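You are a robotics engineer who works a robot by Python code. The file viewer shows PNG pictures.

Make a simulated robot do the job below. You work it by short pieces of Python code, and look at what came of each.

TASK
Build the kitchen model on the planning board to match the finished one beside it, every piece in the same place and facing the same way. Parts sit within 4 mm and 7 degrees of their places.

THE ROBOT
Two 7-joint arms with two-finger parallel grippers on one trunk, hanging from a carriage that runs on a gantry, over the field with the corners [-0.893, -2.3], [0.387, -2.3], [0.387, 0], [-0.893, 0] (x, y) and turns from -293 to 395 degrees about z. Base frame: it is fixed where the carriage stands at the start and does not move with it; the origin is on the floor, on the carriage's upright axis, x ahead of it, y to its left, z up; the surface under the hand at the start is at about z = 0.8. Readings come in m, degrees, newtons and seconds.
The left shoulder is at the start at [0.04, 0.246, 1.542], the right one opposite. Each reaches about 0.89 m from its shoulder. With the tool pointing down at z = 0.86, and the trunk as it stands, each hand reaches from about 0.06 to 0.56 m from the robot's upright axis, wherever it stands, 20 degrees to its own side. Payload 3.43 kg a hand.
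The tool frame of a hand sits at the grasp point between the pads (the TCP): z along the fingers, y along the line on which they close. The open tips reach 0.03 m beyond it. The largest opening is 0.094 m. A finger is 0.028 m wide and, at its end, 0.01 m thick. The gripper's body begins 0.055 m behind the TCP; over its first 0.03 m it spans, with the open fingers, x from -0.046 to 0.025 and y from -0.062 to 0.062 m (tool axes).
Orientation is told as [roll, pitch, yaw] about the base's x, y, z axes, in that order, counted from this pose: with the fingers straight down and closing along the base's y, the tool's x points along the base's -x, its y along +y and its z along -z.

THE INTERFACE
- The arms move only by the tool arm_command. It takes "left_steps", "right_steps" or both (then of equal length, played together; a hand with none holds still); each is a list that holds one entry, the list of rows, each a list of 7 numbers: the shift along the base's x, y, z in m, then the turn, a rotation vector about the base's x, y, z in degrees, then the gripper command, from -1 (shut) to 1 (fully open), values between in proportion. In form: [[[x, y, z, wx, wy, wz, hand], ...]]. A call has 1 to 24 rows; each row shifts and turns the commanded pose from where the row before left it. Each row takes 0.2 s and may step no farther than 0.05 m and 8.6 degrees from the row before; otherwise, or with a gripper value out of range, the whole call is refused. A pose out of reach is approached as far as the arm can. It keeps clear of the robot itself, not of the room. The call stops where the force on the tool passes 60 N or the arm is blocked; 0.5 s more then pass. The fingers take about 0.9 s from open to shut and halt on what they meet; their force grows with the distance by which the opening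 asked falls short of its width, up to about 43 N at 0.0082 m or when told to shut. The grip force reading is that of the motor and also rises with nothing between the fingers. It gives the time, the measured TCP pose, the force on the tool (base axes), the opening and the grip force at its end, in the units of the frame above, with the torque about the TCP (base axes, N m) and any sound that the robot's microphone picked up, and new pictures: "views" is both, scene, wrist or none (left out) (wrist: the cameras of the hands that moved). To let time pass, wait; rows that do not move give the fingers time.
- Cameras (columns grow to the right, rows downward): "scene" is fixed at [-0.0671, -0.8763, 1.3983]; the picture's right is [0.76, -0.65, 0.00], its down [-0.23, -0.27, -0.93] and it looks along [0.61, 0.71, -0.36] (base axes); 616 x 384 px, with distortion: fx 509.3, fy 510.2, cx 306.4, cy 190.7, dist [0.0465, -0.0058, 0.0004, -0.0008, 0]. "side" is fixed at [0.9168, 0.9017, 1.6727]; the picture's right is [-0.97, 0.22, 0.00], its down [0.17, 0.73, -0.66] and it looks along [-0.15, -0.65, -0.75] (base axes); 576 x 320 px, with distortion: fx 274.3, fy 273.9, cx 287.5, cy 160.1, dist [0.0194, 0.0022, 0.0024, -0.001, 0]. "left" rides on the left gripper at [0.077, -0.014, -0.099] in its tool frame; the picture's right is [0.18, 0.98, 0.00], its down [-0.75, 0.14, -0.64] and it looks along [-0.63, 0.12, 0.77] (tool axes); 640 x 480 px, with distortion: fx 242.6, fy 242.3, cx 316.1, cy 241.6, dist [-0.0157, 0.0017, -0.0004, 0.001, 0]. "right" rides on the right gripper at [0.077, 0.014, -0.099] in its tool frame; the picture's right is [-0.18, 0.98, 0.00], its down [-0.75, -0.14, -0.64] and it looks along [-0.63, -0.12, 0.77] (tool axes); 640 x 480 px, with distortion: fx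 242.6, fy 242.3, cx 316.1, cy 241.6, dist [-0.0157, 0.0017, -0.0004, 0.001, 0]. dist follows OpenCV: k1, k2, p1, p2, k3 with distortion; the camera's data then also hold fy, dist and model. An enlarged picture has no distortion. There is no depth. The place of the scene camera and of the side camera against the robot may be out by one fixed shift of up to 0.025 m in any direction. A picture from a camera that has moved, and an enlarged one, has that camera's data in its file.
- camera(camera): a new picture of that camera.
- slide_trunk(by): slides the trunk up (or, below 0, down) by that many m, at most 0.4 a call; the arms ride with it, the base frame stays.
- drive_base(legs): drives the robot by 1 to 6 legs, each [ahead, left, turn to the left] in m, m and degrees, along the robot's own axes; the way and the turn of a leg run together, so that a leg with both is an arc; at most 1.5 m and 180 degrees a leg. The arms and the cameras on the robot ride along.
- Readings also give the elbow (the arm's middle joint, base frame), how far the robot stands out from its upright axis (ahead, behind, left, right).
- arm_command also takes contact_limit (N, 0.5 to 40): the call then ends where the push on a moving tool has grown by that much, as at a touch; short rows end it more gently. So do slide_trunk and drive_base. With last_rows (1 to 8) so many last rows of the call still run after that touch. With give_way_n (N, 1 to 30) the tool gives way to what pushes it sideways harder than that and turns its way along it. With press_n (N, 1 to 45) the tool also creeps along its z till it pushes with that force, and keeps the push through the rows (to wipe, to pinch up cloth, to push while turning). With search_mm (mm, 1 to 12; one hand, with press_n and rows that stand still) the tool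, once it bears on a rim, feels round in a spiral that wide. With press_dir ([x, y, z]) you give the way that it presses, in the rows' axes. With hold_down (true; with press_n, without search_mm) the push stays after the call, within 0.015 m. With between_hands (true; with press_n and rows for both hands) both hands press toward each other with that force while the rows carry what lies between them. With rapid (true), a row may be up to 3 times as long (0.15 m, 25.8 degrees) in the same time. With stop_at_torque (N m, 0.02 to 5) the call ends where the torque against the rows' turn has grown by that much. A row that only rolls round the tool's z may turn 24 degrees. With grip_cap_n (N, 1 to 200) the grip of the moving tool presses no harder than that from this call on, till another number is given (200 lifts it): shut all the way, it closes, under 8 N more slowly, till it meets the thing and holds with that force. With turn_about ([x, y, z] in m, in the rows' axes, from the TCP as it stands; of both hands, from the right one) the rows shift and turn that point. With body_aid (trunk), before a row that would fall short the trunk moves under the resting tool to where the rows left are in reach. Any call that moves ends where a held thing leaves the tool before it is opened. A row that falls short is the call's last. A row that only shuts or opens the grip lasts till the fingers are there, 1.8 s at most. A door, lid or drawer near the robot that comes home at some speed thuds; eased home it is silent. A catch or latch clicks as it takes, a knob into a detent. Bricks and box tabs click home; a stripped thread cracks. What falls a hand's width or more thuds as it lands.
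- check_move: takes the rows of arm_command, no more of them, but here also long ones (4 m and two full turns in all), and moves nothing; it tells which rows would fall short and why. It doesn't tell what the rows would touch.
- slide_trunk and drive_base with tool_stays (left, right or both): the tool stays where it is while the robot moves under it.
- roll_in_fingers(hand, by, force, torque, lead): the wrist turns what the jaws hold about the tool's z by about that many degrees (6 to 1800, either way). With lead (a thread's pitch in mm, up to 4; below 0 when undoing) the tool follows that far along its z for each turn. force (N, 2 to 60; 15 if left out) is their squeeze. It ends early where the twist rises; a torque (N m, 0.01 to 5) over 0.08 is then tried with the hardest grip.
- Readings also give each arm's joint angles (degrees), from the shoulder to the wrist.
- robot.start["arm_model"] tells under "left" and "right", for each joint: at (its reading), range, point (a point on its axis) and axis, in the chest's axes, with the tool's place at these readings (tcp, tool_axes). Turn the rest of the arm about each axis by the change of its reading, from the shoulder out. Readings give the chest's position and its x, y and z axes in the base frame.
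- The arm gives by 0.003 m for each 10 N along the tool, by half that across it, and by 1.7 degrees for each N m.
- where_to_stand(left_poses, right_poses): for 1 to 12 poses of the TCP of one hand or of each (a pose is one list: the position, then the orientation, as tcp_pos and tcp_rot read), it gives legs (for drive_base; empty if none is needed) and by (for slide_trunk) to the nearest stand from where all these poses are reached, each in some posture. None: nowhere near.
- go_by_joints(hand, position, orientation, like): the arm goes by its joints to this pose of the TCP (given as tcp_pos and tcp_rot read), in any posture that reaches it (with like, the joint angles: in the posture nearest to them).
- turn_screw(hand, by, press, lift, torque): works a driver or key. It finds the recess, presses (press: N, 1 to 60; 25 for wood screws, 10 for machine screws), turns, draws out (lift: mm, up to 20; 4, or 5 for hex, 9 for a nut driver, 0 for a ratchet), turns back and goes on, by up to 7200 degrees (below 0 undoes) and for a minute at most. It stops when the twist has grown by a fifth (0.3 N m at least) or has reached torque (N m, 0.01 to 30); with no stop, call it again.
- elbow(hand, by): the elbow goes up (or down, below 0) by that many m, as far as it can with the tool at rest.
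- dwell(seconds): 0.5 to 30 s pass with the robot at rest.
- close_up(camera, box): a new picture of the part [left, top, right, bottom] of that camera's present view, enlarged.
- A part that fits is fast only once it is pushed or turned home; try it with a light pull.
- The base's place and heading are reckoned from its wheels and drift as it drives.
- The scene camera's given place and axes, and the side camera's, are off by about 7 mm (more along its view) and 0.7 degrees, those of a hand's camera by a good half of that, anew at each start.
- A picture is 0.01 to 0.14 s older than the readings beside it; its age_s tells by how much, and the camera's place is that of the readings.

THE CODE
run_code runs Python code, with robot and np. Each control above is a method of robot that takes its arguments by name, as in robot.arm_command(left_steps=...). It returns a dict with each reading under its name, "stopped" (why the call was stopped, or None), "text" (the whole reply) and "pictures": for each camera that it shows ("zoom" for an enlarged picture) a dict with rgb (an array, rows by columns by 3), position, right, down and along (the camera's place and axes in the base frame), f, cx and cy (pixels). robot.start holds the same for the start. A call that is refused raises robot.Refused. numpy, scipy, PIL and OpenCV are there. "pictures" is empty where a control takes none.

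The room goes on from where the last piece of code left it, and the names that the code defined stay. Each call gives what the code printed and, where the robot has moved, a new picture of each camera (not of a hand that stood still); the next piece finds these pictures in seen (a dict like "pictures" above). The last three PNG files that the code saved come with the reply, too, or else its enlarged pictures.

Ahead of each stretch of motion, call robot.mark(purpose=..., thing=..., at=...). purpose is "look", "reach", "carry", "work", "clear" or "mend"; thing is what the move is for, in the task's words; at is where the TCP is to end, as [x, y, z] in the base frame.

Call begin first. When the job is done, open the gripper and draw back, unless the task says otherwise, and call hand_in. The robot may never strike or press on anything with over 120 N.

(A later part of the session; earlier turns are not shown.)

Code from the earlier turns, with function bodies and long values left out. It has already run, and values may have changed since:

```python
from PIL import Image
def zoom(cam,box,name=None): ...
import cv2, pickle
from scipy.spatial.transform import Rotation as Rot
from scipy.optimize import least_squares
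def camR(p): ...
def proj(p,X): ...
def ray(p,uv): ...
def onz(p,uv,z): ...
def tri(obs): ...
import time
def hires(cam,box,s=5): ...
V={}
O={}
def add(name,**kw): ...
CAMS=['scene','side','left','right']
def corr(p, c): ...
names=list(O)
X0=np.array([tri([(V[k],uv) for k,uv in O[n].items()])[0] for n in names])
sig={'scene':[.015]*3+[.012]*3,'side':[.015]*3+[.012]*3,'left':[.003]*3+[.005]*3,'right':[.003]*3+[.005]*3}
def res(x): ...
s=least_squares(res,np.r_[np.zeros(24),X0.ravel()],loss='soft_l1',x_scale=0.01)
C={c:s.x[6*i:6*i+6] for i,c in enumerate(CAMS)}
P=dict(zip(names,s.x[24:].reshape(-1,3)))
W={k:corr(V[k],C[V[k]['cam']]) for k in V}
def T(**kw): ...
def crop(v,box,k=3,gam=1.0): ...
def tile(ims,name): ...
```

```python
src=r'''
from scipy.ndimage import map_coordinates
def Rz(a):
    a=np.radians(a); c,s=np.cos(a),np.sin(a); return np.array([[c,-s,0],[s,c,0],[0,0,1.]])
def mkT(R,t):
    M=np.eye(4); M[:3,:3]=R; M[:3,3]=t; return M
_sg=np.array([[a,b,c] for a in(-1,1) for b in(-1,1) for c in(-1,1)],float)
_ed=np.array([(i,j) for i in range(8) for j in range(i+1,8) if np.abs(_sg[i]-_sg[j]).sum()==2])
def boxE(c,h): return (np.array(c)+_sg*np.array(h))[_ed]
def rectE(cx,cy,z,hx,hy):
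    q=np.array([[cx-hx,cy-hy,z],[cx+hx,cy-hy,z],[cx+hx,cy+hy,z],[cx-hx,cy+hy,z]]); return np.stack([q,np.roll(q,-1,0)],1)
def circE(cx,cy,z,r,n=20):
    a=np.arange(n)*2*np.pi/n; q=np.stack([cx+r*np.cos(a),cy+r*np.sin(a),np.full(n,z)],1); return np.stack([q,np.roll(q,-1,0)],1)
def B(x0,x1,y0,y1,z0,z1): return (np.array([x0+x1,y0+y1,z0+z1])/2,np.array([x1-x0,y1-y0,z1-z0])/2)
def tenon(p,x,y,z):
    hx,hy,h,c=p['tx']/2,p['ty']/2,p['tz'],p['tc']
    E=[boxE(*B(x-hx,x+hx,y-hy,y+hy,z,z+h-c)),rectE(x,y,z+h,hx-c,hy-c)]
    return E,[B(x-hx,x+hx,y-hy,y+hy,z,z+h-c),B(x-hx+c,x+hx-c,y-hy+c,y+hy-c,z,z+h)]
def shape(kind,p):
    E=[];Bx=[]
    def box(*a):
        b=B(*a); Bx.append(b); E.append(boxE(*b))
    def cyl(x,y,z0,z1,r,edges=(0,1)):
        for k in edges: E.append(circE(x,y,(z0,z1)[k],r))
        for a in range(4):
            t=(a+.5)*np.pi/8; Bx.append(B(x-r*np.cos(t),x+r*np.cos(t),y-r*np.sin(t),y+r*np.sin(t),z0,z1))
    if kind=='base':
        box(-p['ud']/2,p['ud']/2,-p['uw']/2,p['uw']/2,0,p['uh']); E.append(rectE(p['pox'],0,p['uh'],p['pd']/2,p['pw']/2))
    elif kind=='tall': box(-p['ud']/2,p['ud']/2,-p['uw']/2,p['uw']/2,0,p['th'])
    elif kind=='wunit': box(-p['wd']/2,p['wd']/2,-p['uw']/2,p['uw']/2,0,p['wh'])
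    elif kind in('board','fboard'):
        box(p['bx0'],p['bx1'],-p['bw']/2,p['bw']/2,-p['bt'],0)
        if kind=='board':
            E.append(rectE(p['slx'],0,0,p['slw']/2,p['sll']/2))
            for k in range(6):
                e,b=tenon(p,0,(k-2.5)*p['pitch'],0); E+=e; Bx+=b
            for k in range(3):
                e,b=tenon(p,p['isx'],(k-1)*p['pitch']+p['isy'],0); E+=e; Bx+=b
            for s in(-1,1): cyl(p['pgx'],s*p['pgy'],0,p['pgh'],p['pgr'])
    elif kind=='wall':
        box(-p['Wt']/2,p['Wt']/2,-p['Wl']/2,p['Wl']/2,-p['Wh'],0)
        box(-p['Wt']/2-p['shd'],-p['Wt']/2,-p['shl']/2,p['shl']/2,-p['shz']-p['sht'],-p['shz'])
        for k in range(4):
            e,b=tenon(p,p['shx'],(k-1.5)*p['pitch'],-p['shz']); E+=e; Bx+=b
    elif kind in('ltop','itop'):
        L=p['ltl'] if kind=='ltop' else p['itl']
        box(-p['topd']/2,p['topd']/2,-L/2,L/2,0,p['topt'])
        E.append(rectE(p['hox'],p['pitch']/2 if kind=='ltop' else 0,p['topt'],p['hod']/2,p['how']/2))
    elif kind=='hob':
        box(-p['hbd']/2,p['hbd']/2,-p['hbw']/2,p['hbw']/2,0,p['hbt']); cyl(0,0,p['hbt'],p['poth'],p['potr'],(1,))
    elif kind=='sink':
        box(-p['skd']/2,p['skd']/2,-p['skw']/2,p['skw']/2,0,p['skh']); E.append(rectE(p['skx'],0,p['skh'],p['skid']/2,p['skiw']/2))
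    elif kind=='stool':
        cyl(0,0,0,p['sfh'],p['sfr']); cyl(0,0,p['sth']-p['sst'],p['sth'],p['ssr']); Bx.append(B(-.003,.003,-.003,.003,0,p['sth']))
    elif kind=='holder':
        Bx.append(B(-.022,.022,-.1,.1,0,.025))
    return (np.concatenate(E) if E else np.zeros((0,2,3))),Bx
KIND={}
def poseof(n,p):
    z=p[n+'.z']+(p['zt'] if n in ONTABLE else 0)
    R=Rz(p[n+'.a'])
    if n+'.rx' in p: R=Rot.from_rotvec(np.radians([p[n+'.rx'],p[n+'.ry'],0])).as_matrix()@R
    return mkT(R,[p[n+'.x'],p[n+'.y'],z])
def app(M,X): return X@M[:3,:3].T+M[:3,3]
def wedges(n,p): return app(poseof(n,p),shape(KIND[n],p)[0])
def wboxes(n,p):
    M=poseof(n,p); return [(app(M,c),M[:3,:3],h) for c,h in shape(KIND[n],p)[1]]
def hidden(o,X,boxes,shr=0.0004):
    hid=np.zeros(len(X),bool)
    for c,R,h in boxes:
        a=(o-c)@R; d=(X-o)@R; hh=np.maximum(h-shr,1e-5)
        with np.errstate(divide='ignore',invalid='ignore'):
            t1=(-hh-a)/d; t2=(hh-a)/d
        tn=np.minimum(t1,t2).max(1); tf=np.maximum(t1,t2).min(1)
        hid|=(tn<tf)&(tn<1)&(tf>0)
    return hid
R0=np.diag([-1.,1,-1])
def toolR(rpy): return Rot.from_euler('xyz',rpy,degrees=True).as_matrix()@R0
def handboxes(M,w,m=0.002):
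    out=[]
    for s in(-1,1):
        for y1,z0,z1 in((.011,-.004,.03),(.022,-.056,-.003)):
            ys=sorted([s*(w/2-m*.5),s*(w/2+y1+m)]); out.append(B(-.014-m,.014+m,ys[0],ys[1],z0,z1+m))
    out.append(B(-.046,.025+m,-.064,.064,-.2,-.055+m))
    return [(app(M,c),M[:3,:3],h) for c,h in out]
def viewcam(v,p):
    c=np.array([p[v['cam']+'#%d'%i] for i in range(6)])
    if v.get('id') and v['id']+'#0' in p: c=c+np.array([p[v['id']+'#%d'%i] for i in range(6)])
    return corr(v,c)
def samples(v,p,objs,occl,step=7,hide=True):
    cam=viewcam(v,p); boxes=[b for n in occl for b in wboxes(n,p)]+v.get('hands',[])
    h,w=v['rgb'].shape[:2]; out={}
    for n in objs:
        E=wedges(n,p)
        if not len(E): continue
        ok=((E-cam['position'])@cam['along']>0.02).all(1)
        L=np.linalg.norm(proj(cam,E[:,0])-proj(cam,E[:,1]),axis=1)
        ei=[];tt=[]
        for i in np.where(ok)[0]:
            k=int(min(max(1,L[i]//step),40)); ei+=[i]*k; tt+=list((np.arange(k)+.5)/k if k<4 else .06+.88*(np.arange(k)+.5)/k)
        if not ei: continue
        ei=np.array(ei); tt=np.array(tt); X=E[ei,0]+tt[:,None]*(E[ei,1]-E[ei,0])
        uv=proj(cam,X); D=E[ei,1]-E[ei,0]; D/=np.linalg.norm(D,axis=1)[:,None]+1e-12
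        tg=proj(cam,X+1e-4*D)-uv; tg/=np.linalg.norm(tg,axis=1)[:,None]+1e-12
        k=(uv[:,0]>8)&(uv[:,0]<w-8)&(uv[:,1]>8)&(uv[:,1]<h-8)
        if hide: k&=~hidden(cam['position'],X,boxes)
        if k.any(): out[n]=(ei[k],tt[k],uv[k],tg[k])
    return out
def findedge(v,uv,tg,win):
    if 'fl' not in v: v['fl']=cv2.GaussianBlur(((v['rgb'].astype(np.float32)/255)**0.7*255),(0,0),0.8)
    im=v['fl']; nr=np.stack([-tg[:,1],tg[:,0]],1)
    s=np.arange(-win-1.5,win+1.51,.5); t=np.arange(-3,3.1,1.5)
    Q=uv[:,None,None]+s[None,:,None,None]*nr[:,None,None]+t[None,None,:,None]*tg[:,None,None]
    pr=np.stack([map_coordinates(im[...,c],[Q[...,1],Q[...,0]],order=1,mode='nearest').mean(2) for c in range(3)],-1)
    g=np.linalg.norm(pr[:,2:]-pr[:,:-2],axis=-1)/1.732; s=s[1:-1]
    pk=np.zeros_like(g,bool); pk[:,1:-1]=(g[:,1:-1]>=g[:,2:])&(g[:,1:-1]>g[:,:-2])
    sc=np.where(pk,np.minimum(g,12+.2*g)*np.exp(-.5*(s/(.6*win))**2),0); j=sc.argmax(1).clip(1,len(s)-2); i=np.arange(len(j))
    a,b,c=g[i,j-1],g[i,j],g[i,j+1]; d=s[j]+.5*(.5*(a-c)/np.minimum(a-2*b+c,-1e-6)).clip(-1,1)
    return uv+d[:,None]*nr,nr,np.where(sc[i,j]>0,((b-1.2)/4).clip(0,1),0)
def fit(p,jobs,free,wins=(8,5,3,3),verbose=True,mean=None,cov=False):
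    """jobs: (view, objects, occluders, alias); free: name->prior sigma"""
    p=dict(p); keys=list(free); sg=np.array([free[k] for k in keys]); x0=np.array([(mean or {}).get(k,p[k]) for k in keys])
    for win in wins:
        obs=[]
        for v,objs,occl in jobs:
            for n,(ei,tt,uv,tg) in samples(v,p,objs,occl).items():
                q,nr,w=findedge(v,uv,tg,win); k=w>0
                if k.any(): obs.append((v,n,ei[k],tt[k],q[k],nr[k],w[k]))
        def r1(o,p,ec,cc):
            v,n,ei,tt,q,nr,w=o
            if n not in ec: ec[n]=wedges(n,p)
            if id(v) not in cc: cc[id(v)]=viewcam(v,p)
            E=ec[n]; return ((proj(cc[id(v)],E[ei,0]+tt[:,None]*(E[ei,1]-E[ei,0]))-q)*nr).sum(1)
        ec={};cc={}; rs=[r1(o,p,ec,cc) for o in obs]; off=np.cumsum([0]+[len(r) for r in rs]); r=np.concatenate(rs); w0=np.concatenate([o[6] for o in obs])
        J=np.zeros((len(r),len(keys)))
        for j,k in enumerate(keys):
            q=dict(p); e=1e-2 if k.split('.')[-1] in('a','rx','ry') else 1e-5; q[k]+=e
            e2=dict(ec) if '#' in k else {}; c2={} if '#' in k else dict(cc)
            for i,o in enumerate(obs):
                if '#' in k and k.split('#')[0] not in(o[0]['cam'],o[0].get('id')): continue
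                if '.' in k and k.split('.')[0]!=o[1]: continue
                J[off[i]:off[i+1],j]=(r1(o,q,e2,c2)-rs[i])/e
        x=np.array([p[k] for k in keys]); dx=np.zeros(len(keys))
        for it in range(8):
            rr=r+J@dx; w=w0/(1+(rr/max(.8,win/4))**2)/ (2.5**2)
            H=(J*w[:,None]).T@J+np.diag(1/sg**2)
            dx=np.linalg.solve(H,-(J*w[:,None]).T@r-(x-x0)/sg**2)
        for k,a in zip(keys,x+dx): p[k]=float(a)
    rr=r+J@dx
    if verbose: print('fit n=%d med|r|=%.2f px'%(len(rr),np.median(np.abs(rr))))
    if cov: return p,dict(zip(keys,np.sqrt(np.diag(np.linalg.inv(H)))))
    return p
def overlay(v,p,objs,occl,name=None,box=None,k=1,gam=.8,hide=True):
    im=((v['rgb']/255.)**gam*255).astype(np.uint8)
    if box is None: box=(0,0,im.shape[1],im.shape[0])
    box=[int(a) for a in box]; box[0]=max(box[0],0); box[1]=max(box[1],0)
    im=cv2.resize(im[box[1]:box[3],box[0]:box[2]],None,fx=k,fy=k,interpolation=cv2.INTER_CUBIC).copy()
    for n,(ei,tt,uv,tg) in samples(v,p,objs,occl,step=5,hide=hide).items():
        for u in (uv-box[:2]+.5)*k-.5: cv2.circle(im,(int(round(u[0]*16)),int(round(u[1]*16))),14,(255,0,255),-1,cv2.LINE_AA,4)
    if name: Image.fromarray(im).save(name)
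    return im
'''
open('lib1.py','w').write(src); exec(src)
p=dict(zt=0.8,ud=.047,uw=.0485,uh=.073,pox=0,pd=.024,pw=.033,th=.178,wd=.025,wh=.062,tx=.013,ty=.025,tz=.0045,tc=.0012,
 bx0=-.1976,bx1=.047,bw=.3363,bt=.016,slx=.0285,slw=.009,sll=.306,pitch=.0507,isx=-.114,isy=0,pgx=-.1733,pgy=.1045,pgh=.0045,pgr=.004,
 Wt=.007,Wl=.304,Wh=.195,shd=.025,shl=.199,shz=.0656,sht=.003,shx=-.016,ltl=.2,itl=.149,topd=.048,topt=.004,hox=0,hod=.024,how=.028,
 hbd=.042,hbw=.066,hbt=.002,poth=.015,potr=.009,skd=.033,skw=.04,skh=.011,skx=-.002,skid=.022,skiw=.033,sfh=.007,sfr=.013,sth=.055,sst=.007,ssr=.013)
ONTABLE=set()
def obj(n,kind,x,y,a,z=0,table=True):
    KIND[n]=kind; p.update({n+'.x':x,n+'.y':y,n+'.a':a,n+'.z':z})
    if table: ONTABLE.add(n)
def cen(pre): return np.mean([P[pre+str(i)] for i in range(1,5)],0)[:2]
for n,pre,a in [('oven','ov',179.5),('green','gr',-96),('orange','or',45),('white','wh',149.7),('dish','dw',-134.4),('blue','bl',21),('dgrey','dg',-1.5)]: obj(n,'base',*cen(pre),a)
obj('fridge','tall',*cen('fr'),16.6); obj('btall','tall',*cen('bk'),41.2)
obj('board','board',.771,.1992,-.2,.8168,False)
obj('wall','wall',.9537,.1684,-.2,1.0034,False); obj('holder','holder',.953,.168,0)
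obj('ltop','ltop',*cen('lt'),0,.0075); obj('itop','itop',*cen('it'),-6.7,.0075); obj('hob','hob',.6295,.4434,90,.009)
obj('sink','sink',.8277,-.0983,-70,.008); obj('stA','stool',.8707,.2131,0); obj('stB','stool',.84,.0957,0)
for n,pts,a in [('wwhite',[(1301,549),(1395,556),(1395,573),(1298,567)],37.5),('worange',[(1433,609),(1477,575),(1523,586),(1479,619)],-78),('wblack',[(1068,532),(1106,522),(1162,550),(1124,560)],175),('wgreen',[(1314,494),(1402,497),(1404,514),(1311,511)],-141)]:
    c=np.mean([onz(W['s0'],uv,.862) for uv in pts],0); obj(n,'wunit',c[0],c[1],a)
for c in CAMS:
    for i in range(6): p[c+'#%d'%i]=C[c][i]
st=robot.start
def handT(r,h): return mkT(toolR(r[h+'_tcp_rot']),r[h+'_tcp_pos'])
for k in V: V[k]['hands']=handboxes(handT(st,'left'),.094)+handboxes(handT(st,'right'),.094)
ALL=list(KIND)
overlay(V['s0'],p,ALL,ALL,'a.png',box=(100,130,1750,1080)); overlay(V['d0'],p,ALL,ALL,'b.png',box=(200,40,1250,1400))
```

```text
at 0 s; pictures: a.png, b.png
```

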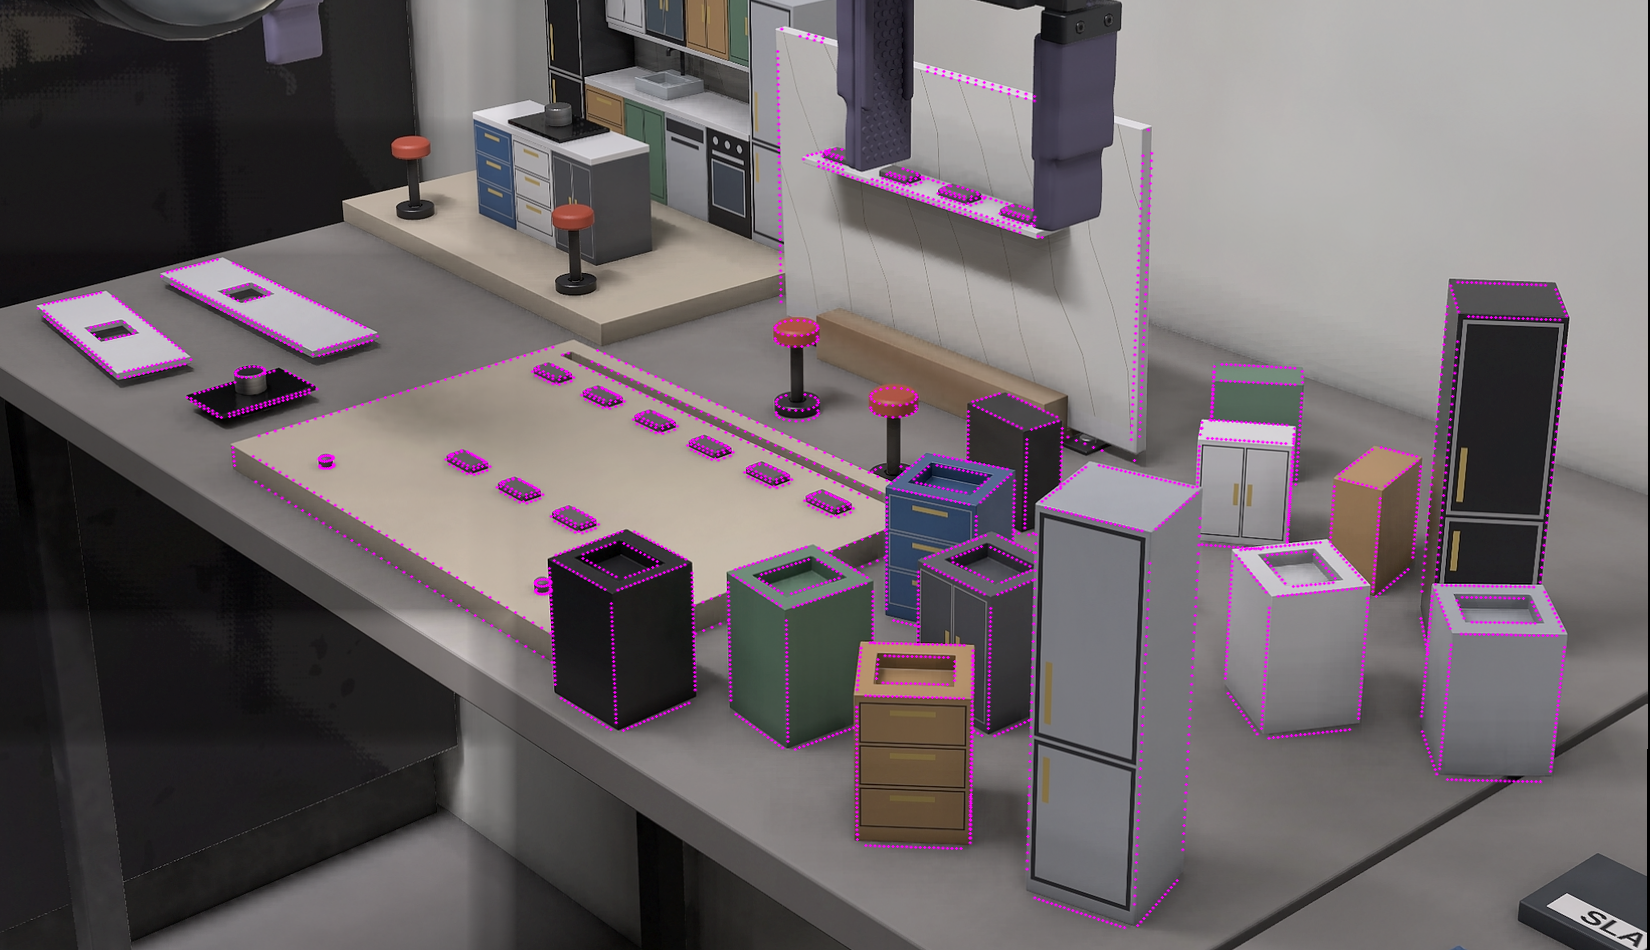

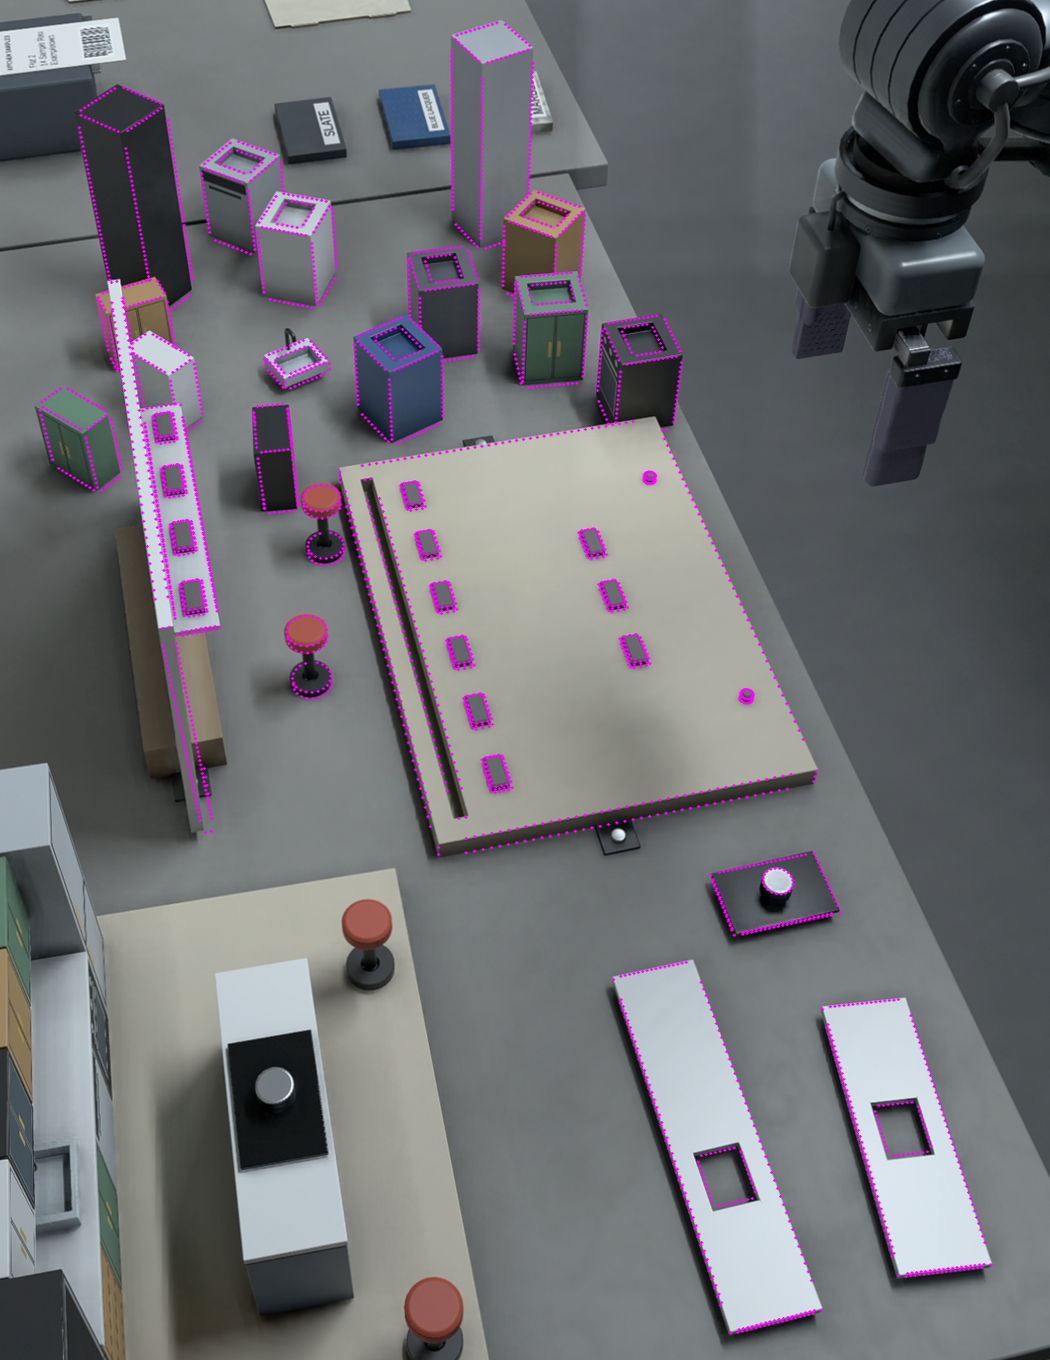

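```python
p['wall.rx']=0; p['wall.ry']=-1.5
DIMS=[k for k in p if '.' not in k and '#' not in k]
def camprior():
    f={}
    for c in CAMS:
        for i in range(6): f[c+'#%d'%i]=sig[c][i]
    return f
free={k:.002 for k in DIMS}; free['tc']=.0003; free['zt']=.002
OBJ=[n for n in ALL if n!='holder']
for n in OBJ:
    free.update({n+'.x':.005,n+'.y':.005,n+'.a':4})
for n in ['board','wall','ltop','itop','hob','sink']: free[n+'.z']=.003
free.update({'wall.rx':.3,'wall.ry':2}); free.pop('stA.a'); free.pop('stB.a')
free.update(camprior()); mean0={k:0 for k in camprior()}; mean0['zt']=.8
t0=time.time()
p,sd=fit(p,[(V[k],OBJ,ALL) for k in V],free,wins=(6,4,3,3),mean=mean0,cov=True); print(time.time()-t0)
print({k:round(p[k]*1000,1) for k in DIMS})
def show(ns,p_=None):
    q=p_ or p
    for n in ns: print(n,poseof(n,q)[:3,3],round(q[n+'.a'],2),[round(q[n+k],2) for k in('.rx','.ry') if n+k in q])
show(OBJ)
def showcam():
    for c in CAMS: print(c,np.array([p[c+'#%d'%i] for i in range(3)])*1000,np.degrees([p[c+'#%d'%i] for i in range(3,6)]))
showcam()
overlay(V['r0'],p,ALL,ALL,'a.png'); overlay(V['s0'],p,ALL,ALL,'b.png',box=(600,130,1300,700),k=2.4)
```

```text
fit n=10123 med|r|=0.21 px
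3.7552967071533203
{'zt': 801.0, 'ud': 47.4, 'uw': 49.3, 'uh': 70.9, 'pox': -0.0, 'pd': 28.0, 'pw': 34.0, 'th': 176.1, 'wd': 26.6, 'wh': 59.0, 'tx': 11.9, 'ty': 23.8, 'tz': 3.6, 'tc': 0.0, 'bx0': -198.6, 'bx1': 46.4, 'bw': 337.5, 'bt': 15.7, 'slx': 28.7, 'slw': 8.9, 'sll': 305.7, 'pitch': 50.7, 'isx': -114.1, 'isy': 0.1, 'pgx': -173.8, 'pgy': 104.3, 'pgh': 5.0, 'pgr': 3.8, 'Wt': 8.0, 'Wl': 304.0, 'Wh': 195.8, 'shd': 26.9, 'shl': 198.7, 'shz': 65.3, 'sht': 3.4, 'shx': -17.8, 'ltl': 200.5, 'itl': 150.2, 'topd': 48.6, 'topt': 4.2, 'hox': 0.0, 'hod': 25.7, 'how': 31.6, 'hbd': 42.2, 'hbw': 65.1, 'hbt': 0.2, 'poth': 13.4, 'potr': 9.3, 'skd': 33.8, 'skw': 39.6, 'skh': 9.4, 'skx': -3.0, 'skid': 21.9, 'skiw': 32.1, 'sfh': 6.0, 'sfr': 13.8, 'sth': 53.6, 'sst': 7.4, 'ssr': 13.8}
oven [0.5786 0.0043 0.801 ] 180.7 []
green [ 0.6298 -0.0648  0.801 ] -96.0 []
orange [ 0.6076 -0.1649  0.801 ] 44.04 []
white [ 0.8062 -0.2129  0.801 ] 150.64 []
dish [ 0.8378 -0.2977  0.801 ] -133.89 []
blue [ 0.7573 -0.0338  0.801 ] 21.14 []
dgrey [ 0.7044 -0.1145  0.801 ] -1.59 []
fridge [ 0.6305 -0.2558  0.801 ] 16.64 []
btall [ 0.9296 -0.2291  0.801 ] 40.72 []
board [0.771  0.1992 0.8165] -0.2 []
wall [0.9534 0.1686 1.0028] -0.24 [0.02, -1.8]
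ltop [0.7155 0.5754 0.8073] 0.02 []
itop [0.6144 0.5974 0.8073] -6.76 []
hob [0.6289 0.4431 0.8113] 91.08 []
sink [ 0.8275 -0.0979  0.8088] -70.99 []
stA [0.8708 0.213  0.801 ] 0 []
stB [0.84   0.0956 0.801 ] 0 []
wwhite [ 0.9323 -0.0786  0.801 ] 36.63 []
worange [ 0.9458 -0.1529  0.801 ] -77.14 []
wblack [0.8628 0.0245 0.801 ] 172.58 []
wgreen [ 1.0017 -0.0298  0.801 ] -140.78 []
scene [-4.9107 -4.1927 16.7302] [-0.2512 -0.4924  0.8963]
side [-14.7992   9.1192  -1.3393] [ 0.052  -0.1674  0.3302]
left [-0.2415 -0.3309 -1.5347] [ 0.2028  0.0732 -0.1899]
right [-0.3503 -0.414   2.3118] [-0.0084  0.0242  0.3152]
at 0 s; pictures: a.png, b.png
```

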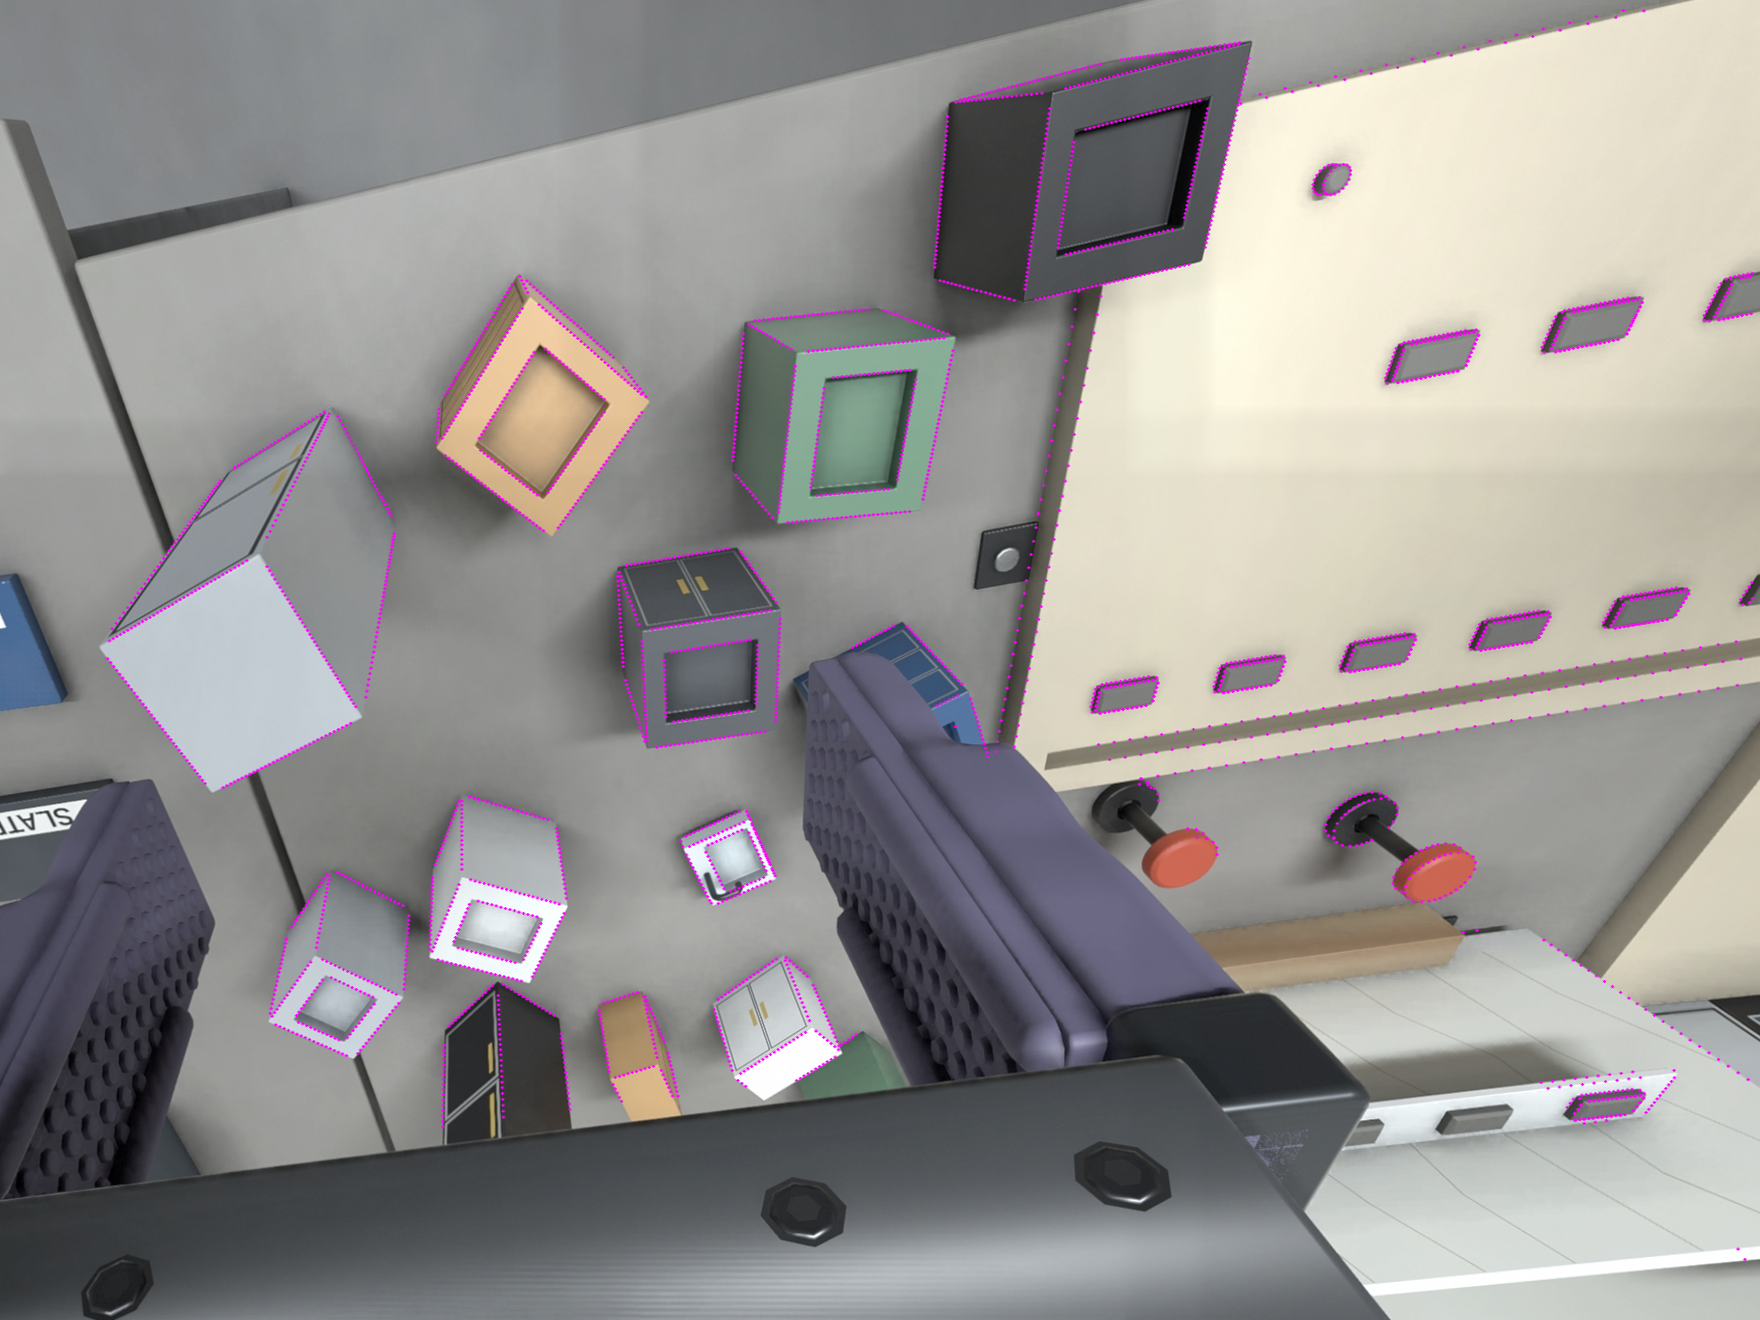

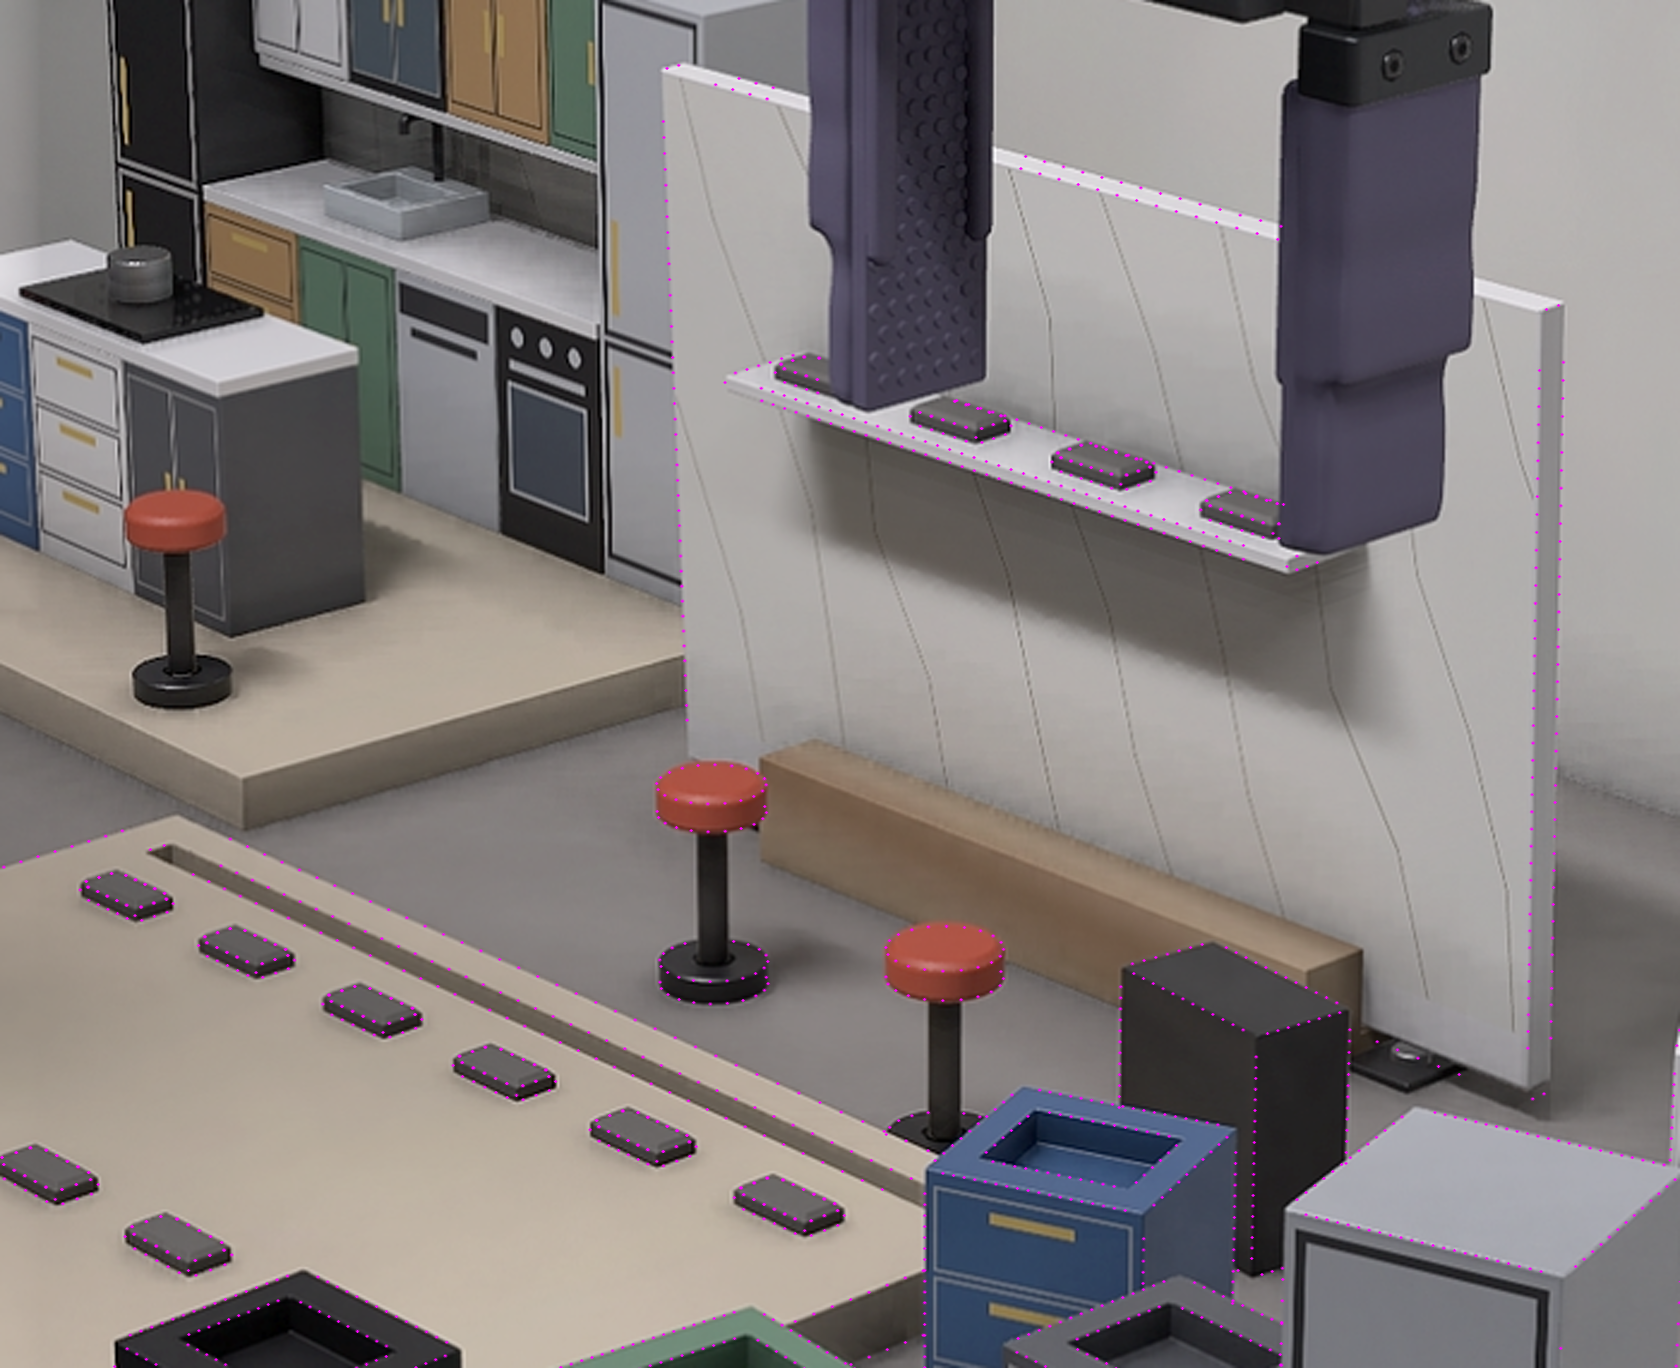

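```python
p.update(tz=.005,tc=.0014,Wh=.1925,hbt=.0025); p['hob.z']=.0078
vs=hires('scene',[280,10,400,175],5); vd=hires('side',[335,35,420,150],6)
def drawhand(v,M,boxes,name=None,k=1):
    im=((v['rgb']/255.)**.6*255).astype(np.uint8); im=cv2.resize(im,None,fx=k,fy=k).copy(); cam=viewcam(v,p)
    for c,h in boxes:
        for e in app(M,boxE(c,h)):
            a,b=(proj(cam,e)+.5)*k-.5; cv2.line(im,tuple(int(t*16) for t in a),tuple(int(t*16) for t in b),(255,255,0),1,cv2.LINE_AA,4)
    return im
def HB(s,w=.094): return [B(-.014,.014,w/2,w/2+.01,0,.03),B(-.014,.014,-w/2-.01,-w/2,0,.03),B(-.046,.025,-.062,.062,-.085,-.055),B(.075,.079,s*.014-.002,s*.014+.002,-.101,-.097),B(-.05,.05,-.05,.05,-.19,-.135)]
tile([drawhand(vs,handT(st,'right'),HB(1),k=1.4),drawhand(vd,handT(st,'left'),HB(-1),k=1.6)],'a.png')
```

```text
at 0 s; pictures: a.png
```

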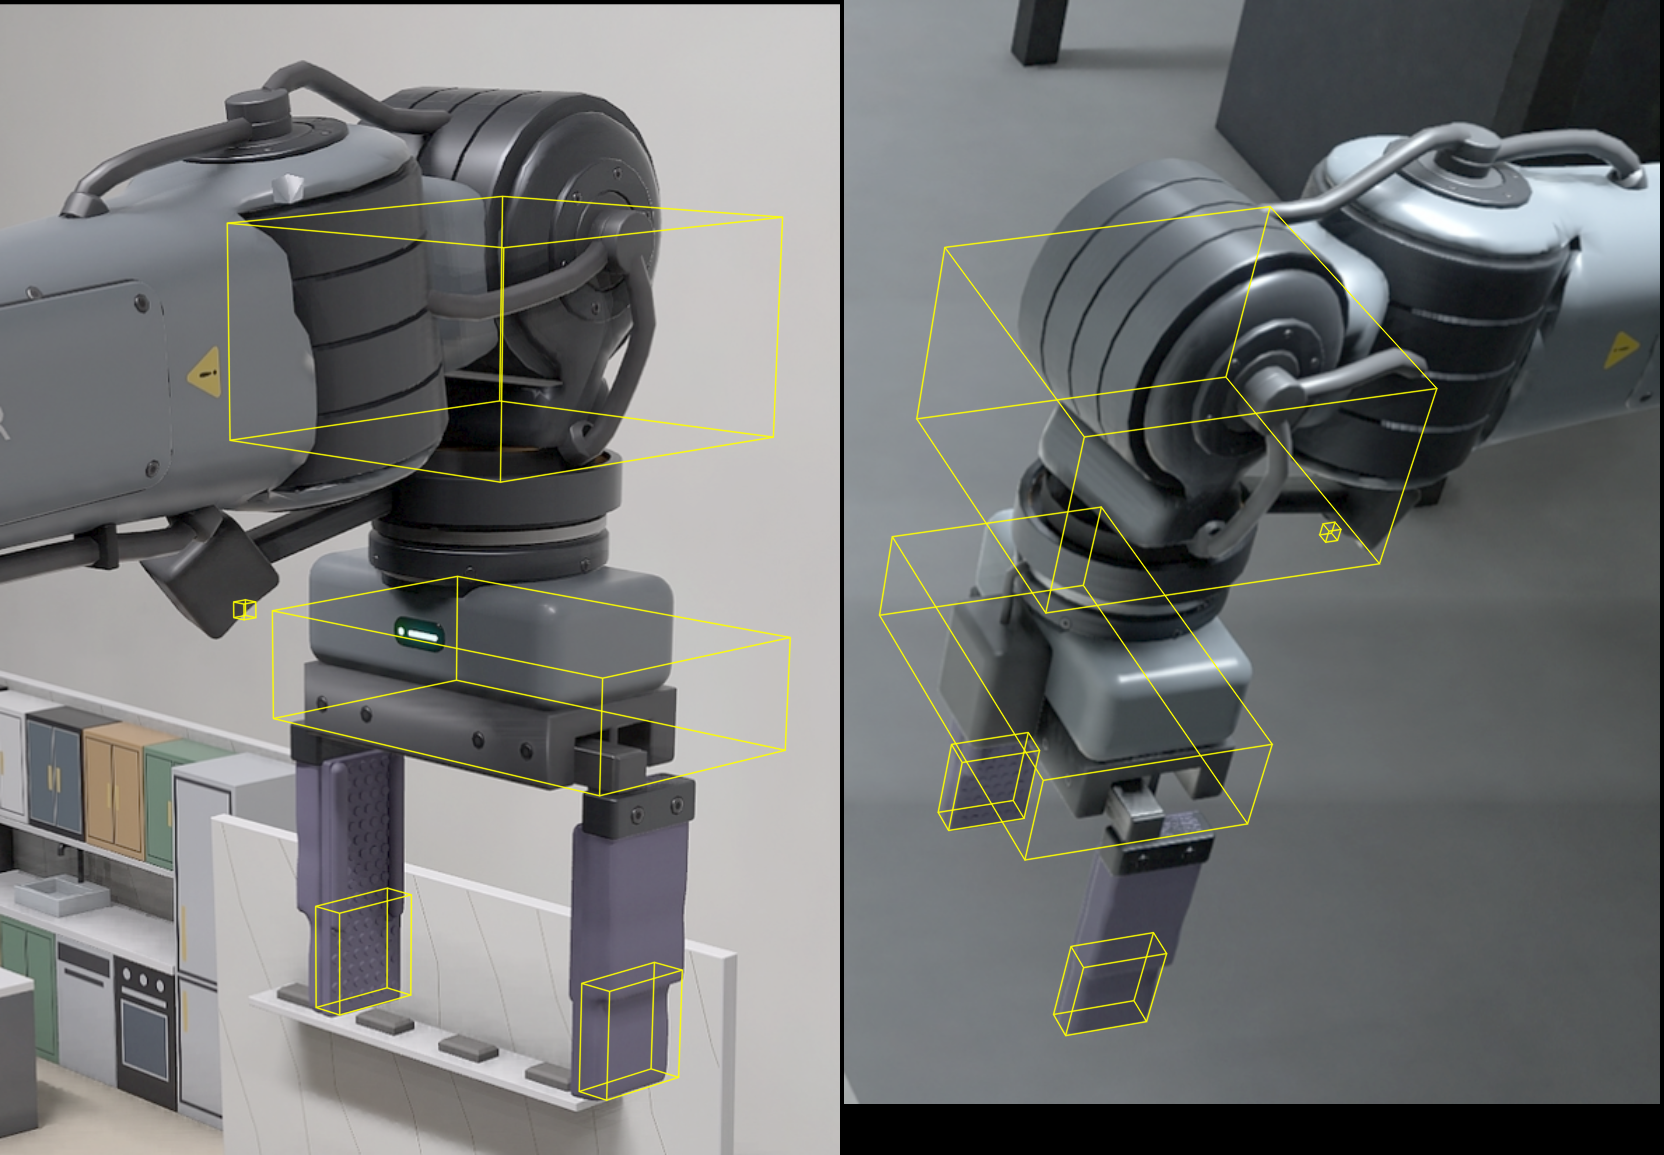

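```python
src2=r'''
AM=robot.start['arm_model']
def fk(h,q,chest):
    m=AM[h]; M=np.eye(4); pts=[]
    for i in range(7):
        pts.append(app(M,np.array(m['point'][i])))
        R=Rot.from_rotvec(np.radians(q[i]-m['at'][i])*np.array(m['axis'][i])).as_matrix(); c=np.array(m['point'][i])
        M=M@mkT(R,c-R@c)
    T=chest@M@mkT(np.array(m['tool_axes']).T,m['tcp'])
    return T,app(chest,np.array(pts))
def ik(h,T,chest,q0=None):
    m=AM[h]; lo,hi=np.array(m['range']).T; qn=np.array([25,15 ,0,75,0,-90,0.])
    def r(q):
        M,_=fk(h,q,chest)
        return np.r_[(M[:3,3]-T[:3,3])*1000,Rot.from_matrix(M[:3,:3]@T[:3,:3].T).as_rotvec()*300,((q-(lo+hi)/2)/((hi-lo)/2))**4*1.0]
    best=None
    for s in ([q0] if q0 is not None else [np.r_[qn[:6],a] for a in(-120,0,120)]):
        o=least_squares(r,np.clip(s,lo+1,hi-1),bounds=(lo,hi),max_nfev=60,x_scale=30)
        if best is None or o.cost<best.cost: best=o
    return best.x,np.linalg.norm(best.fun[:3]),np.minimum(best.x-lo,hi-best.x).min()
def down(x,y,z,a): return mkT(Rz(a)@R0,[x,y,z])
def boxpts(c,h,d=.006):
    g=[np.linspace(-a,a,max(2,int(2*a/d)+1)) for a in h]; G=np.stack(np.meshgrid(*g),-1).reshape(-1,3)
    return c+G[(np.abs(np.abs(G)-h)<1e-9).any(1)]
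_hc={}
def handpts(h,w):
    key=(h,round(w,3))
    if key not in _hc:
        s=1 if h=='right' else -1; f=[]
        for k in(-1,1):
            f.append(boxpts(*B(-.014,.014,*sorted([k*w/2,k*(w/2+.01)]),.005,.03),.004)); f.append(boxpts(*B(-.016,.016,*sorted([k*w/2,k*(w/2+.017)]),-.055,.005)))
        b=[boxpts(*B(-.026,.025,-.062,.062,-.1,-.055),.008),boxpts(*B(-.046,-.025,-.04,.04,-.1,-.055),.008),boxpts(*B(.062,.108,s*.014-.02,s*.014+.02,-.132,-.086),.008),boxpts(*B(-.045,.065,-.045,.045,-.14,-.1),.012)]
        _hc[key]=(np.concatenate(f),np.concatenate(b))
    return _hc[key]
def sdist(X,boxes):
    d=1
    for c,R,h in boxes:
        q=np.abs((X-c)@R)-h; d=min(d,(np.linalg.norm(np.maximum(q,0),axis=1)+np.minimum(q.max(1),0)).min())
    return d
def clearance(h,T,w,p,skip=(),held=None,top=3):
    X=np.concatenate(handpts(h,w))
    if held is not None: X=np.concatenate([X,held])
    X=app(T,X); out=[]
    for n in KIND:
        if n in skip: continue
        out.append((round(1000*sdist(X,wboxes(n,p)),1),n))
    out.append((round(1000*(X[:,2].min()-p['zt']),1),'table'))
    return [(float(a),b) for a,b in sorted(out)[:top]]
'''
open('lib2.py','w').write(src2); exec(src2)
def wrap(a): return (a+180)%360-180
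for n in ['orange','green','dish','oven','blue','white','dgrey','fridge','btall']:
    z=p['zt']+(p['uh'] if KIND[n]=='base' else p['th'])+0.008
    for s in (90,-90):
        a=wrap(p[n+'.a']+s); print(n,s,round(a),clearance('right',down(p[n+'.x'],p[n+'.y'],z,a),.064,p,skip=[n]))
for s in (0,90,-90,180): print('sink',s,wrap(p['sink.a']+s),clearance('right',down(p['sink.x'],p['sink.y'],.838,p['sink.a']+s),.055,p,skip=['sink']))
for n in ['stA','stB']:
    for s in (0,45,90,-45,-90): print(n,s,clearance('right',down(p[n+'.x'],p[n+'.y'],.872,s),.045,p,skip=[n]))
```

```text
orange 90 134 [(-11.2, 'fridge'), (26.5, 'dgrey'), (30.6, 'green')]
orange -90 -46 [(8.7, 'fridge'), (26.5, 'dgrey'), (30.6, 'green')]
green 90 -6 [(16.1, 'oven'), (19.2, 'orange'), (38.9, 'dgrey')]
green -90 174 [(16.1, 'oven'), (19.2, 'orange'), (38.9, 'dgrey')]
dish 90 -44 [(26.5, 'btall'), (38.1, 'white'), (48.9, 'table')]
dish -90 136 [(26.6, 'btall'), (38.1, 'white'), (48.9, 'table')]
oven 90 -89 [(27.6, 'green'), (35.5, 'board'), (48.9, 'table')]
oven -90 91 [(27.6, 'green'), (35.5, 'board'), (48.9, 'table')]
blue 90 111 [(24.0, 'dgrey'), (48.9, 'table'), (49.1, 'board')]
blue -90 -69 [(24.0, 'dgrey'), (48.9, 'table'), (49.1, 'board')]
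white 90 -119 [(13.8, 'dish'), (23.4, 'btall'), (48.9, 'table')]
white -90 61 [(13.8, 'dish'), (23.1, 'btall'), (48.9, 'table')]
dgrey 90 88 [(8.0, 'green'), (21.5, 'fridge'), (34.5, 'blue')]
dgrey -90 -92 [(8.0, 'green'), (34.5, 'blue'), (35.3, 'orange')]
fridge 90 107 [(99.0, 'orange'), (124.6, 'dgrey'), (133.5, 'white')]
fridge -90 -73 [(99.0, 'orange'), (124.6, 'dgrey'), (133.5, 'white')]
btall 90 131 [(95.3, 'dish'), (98.4, 'worange'), (105.1, 'white')]
btall -90 -49 [(95.3, 'dish'), (98.4, 'worange'), (105.1, 'white')]
sink 0 -70.98606697851072 [(7.0, 'table'), (33.8, 'white'), (38.4, 'dgrey')]
sink 90 19.013933021489265 [(7.0, 'table'), (15.9, 'blue'), (33.6, 'white')]
sink -90 -160.98606697851073 [(7.0, 'table'), (15.9, 'blue'), (33.1, 'white')]
sink 180 109.01393302148927 [(7.0, 'table'), (24.8, 'blue'), (38.1, 'dgrey')]
stA 0 [(7.7, 'wall'), (41.0, 'table'), (46.8, 'board')]
stA 45 [(-0.9, 'wall'), (31.7, 'holder'), (32.7, 'board')]
stA 90 [(-0.9, 'wall'), (32.0, 'holder'), (32.9, 'board')]
stA -45 [(-0.9, 'wall'), (31.7, 'holder'), (32.8, 'board')]
stA -90 [(-0.9, 'wall'), (32.0, 'holder'), (32.9, 'board')]
stB 0 [(9.1, 'wblack'), (27.0, 'board'), (38.1, 'wall')]
stB 45 [(9.3, 'wblack'), (21.9, 'wall'), (25.5, 'board')]
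stB 90 [(22.1, 'wall'), (25.5, 'board'), (30.7, 'wblack')]
stB -45 [(22.1, 'wall'), (25.5, 'board'), (25.8, 'wblack')]
stB -90 [(22.1, 'wall'), (25.5, 'board'), (30.7, 'wblack')]
at 0 s; pictures: none, as the robot has not moved
```

```python
def slot(k): return app(poseof('board',p),np.array([0,(k-3.5)*p['pitch'],0]))
def isl(k): return app(poseof('board',p),np.array([p['isx'],(k-2)*p['pitch'],0]))
RP=[('or-',(.608,-.165,.88,-46)),('or-P',(.771,.275,.895,-90)),('or+',(.608,-.165,.88,134)),('or+P',(.771,.275,.895,90)),('oven',(.579,.004,.88,-89)),('dish',(.838,-.298,.88,-44)),
 ('white-',(.806,-.213,.88,61)),('white-P',(.657,.2,.895,-90)),('white+',(.806,-.213,.88,-119)),('bt+',(.93,-.229,.98,131)),('bt+P',(.771,.326,1.0,90)),('bt-P',(.771,.326,1.0,-90)),
 ('wgreen',(1.002,-.03,.885,-141)),('wblack',(.863,.025,.885,173)),('wwP',(.782,.275,1.02,0)),('wall',(.953,.169,1.0,90)),('wallH',(.953,.169,1.08,90)),('stL',(.598,.304,.89,0))]
LP=[('ltop+',(.7155,.575,.833,90)),('ltop-',(.7155,.575,.833,-90)),('itop-',(.614,.597,.833,-97)),('hob',(.629,.443,.84,0)),('ltopP',(.771,.2,.915,-90)),('itopP',(.657,.2,.915,-90)),('stA',(.871,.213,.872,0)),('stB',(.84,.096,.872,0)),('stR',(.598,.095,.89,0)),('wall',(.953,.169,1.0,-90))]
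t0=time.time()
for bx,hd,sl in [(.38,0,-.2),(.38,15,-.15),(.38,25,-.1),(.38,25,-.2)]:
    ch=mkT(Rz(hd),[bx,-.002,1.5413+sl]); print('stand',bx,hd,sl)
    for h,L in(('right',RP),('left',LP)):
        o=[]
        for n,a in L:
            q,e,m=ik(h,down(*a),ch); o.append('%s:%s'%(n,('%d'%m if e<1 else 'X%d'%e)))
        print('  ',h,' '.join(o))
print(time.time()-t0)
```

```text
stand 0.38 0 -0.2
   right or-:12 or-P:X50 or+:11 or+P:X50 oven:8 dish:9 white-:8 white-P:5 white+:8 bt+:0 bt+P:X96 bt-P:X96 wgreen:12 wblack:9 wwP:X69 wall:X50 wallH:X55 stL:X35
   left ltop+:17 ltop-:17 itop-:15 hob:14 ltopP:3 itopP:6 stA:12 stB:11 stR:11 wall:0
stand 0.38 15 -0.15
   right or-:15 or-P:0 or+:13 or+P:0 oven:17 dish:16 white-:16 white-P:12 white+:16 bt+:3 bt+P:X39 bt-P:X39 wgreen:18 wblack:17 wwP:X5 wall:5 wallH:4 stL:X4
   left ltop+:32 ltop-:33 itop-:28 hob:22 ltopP:12 itopP:11 stA:19 stB:12 stR:16 wall:8
stand 0.38 25 -0.1
   right or-:19 or-P:9 or+:21 or+P:9 oven:29 dish:19 white-:18 white-P:15 white+:18 bt+:9 bt+P:0 bt-P:0 wgreen:20 wblack:23 wwP:7 wall:14 wallH:5 stL:4
   left ltop+:36 ltop-:32 itop-:34 hob:31 ltopP:17 itopP:19 stA:12 stB:7 stR:23 wall:0
stand 0.38 25 -0.2
   right or-:3 or-P:6 or+:2 or+P:7 oven:11 dish:8 white-:9 white-P:5 white+:9 bt+:X16 bt+P:0 bt-P:1 wgreen:12 wblack:8 wwP:X6 wall:3 wallH:X25 stL:4
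   left ltop+:25 ltop-:26 itop-:18 hob:14 ltopP:5 itopP:3 stA:10 stB:5 stR:7 wall:X4
20.217923641204834
at 0 s; pictures: none, as the robot has not moved
```

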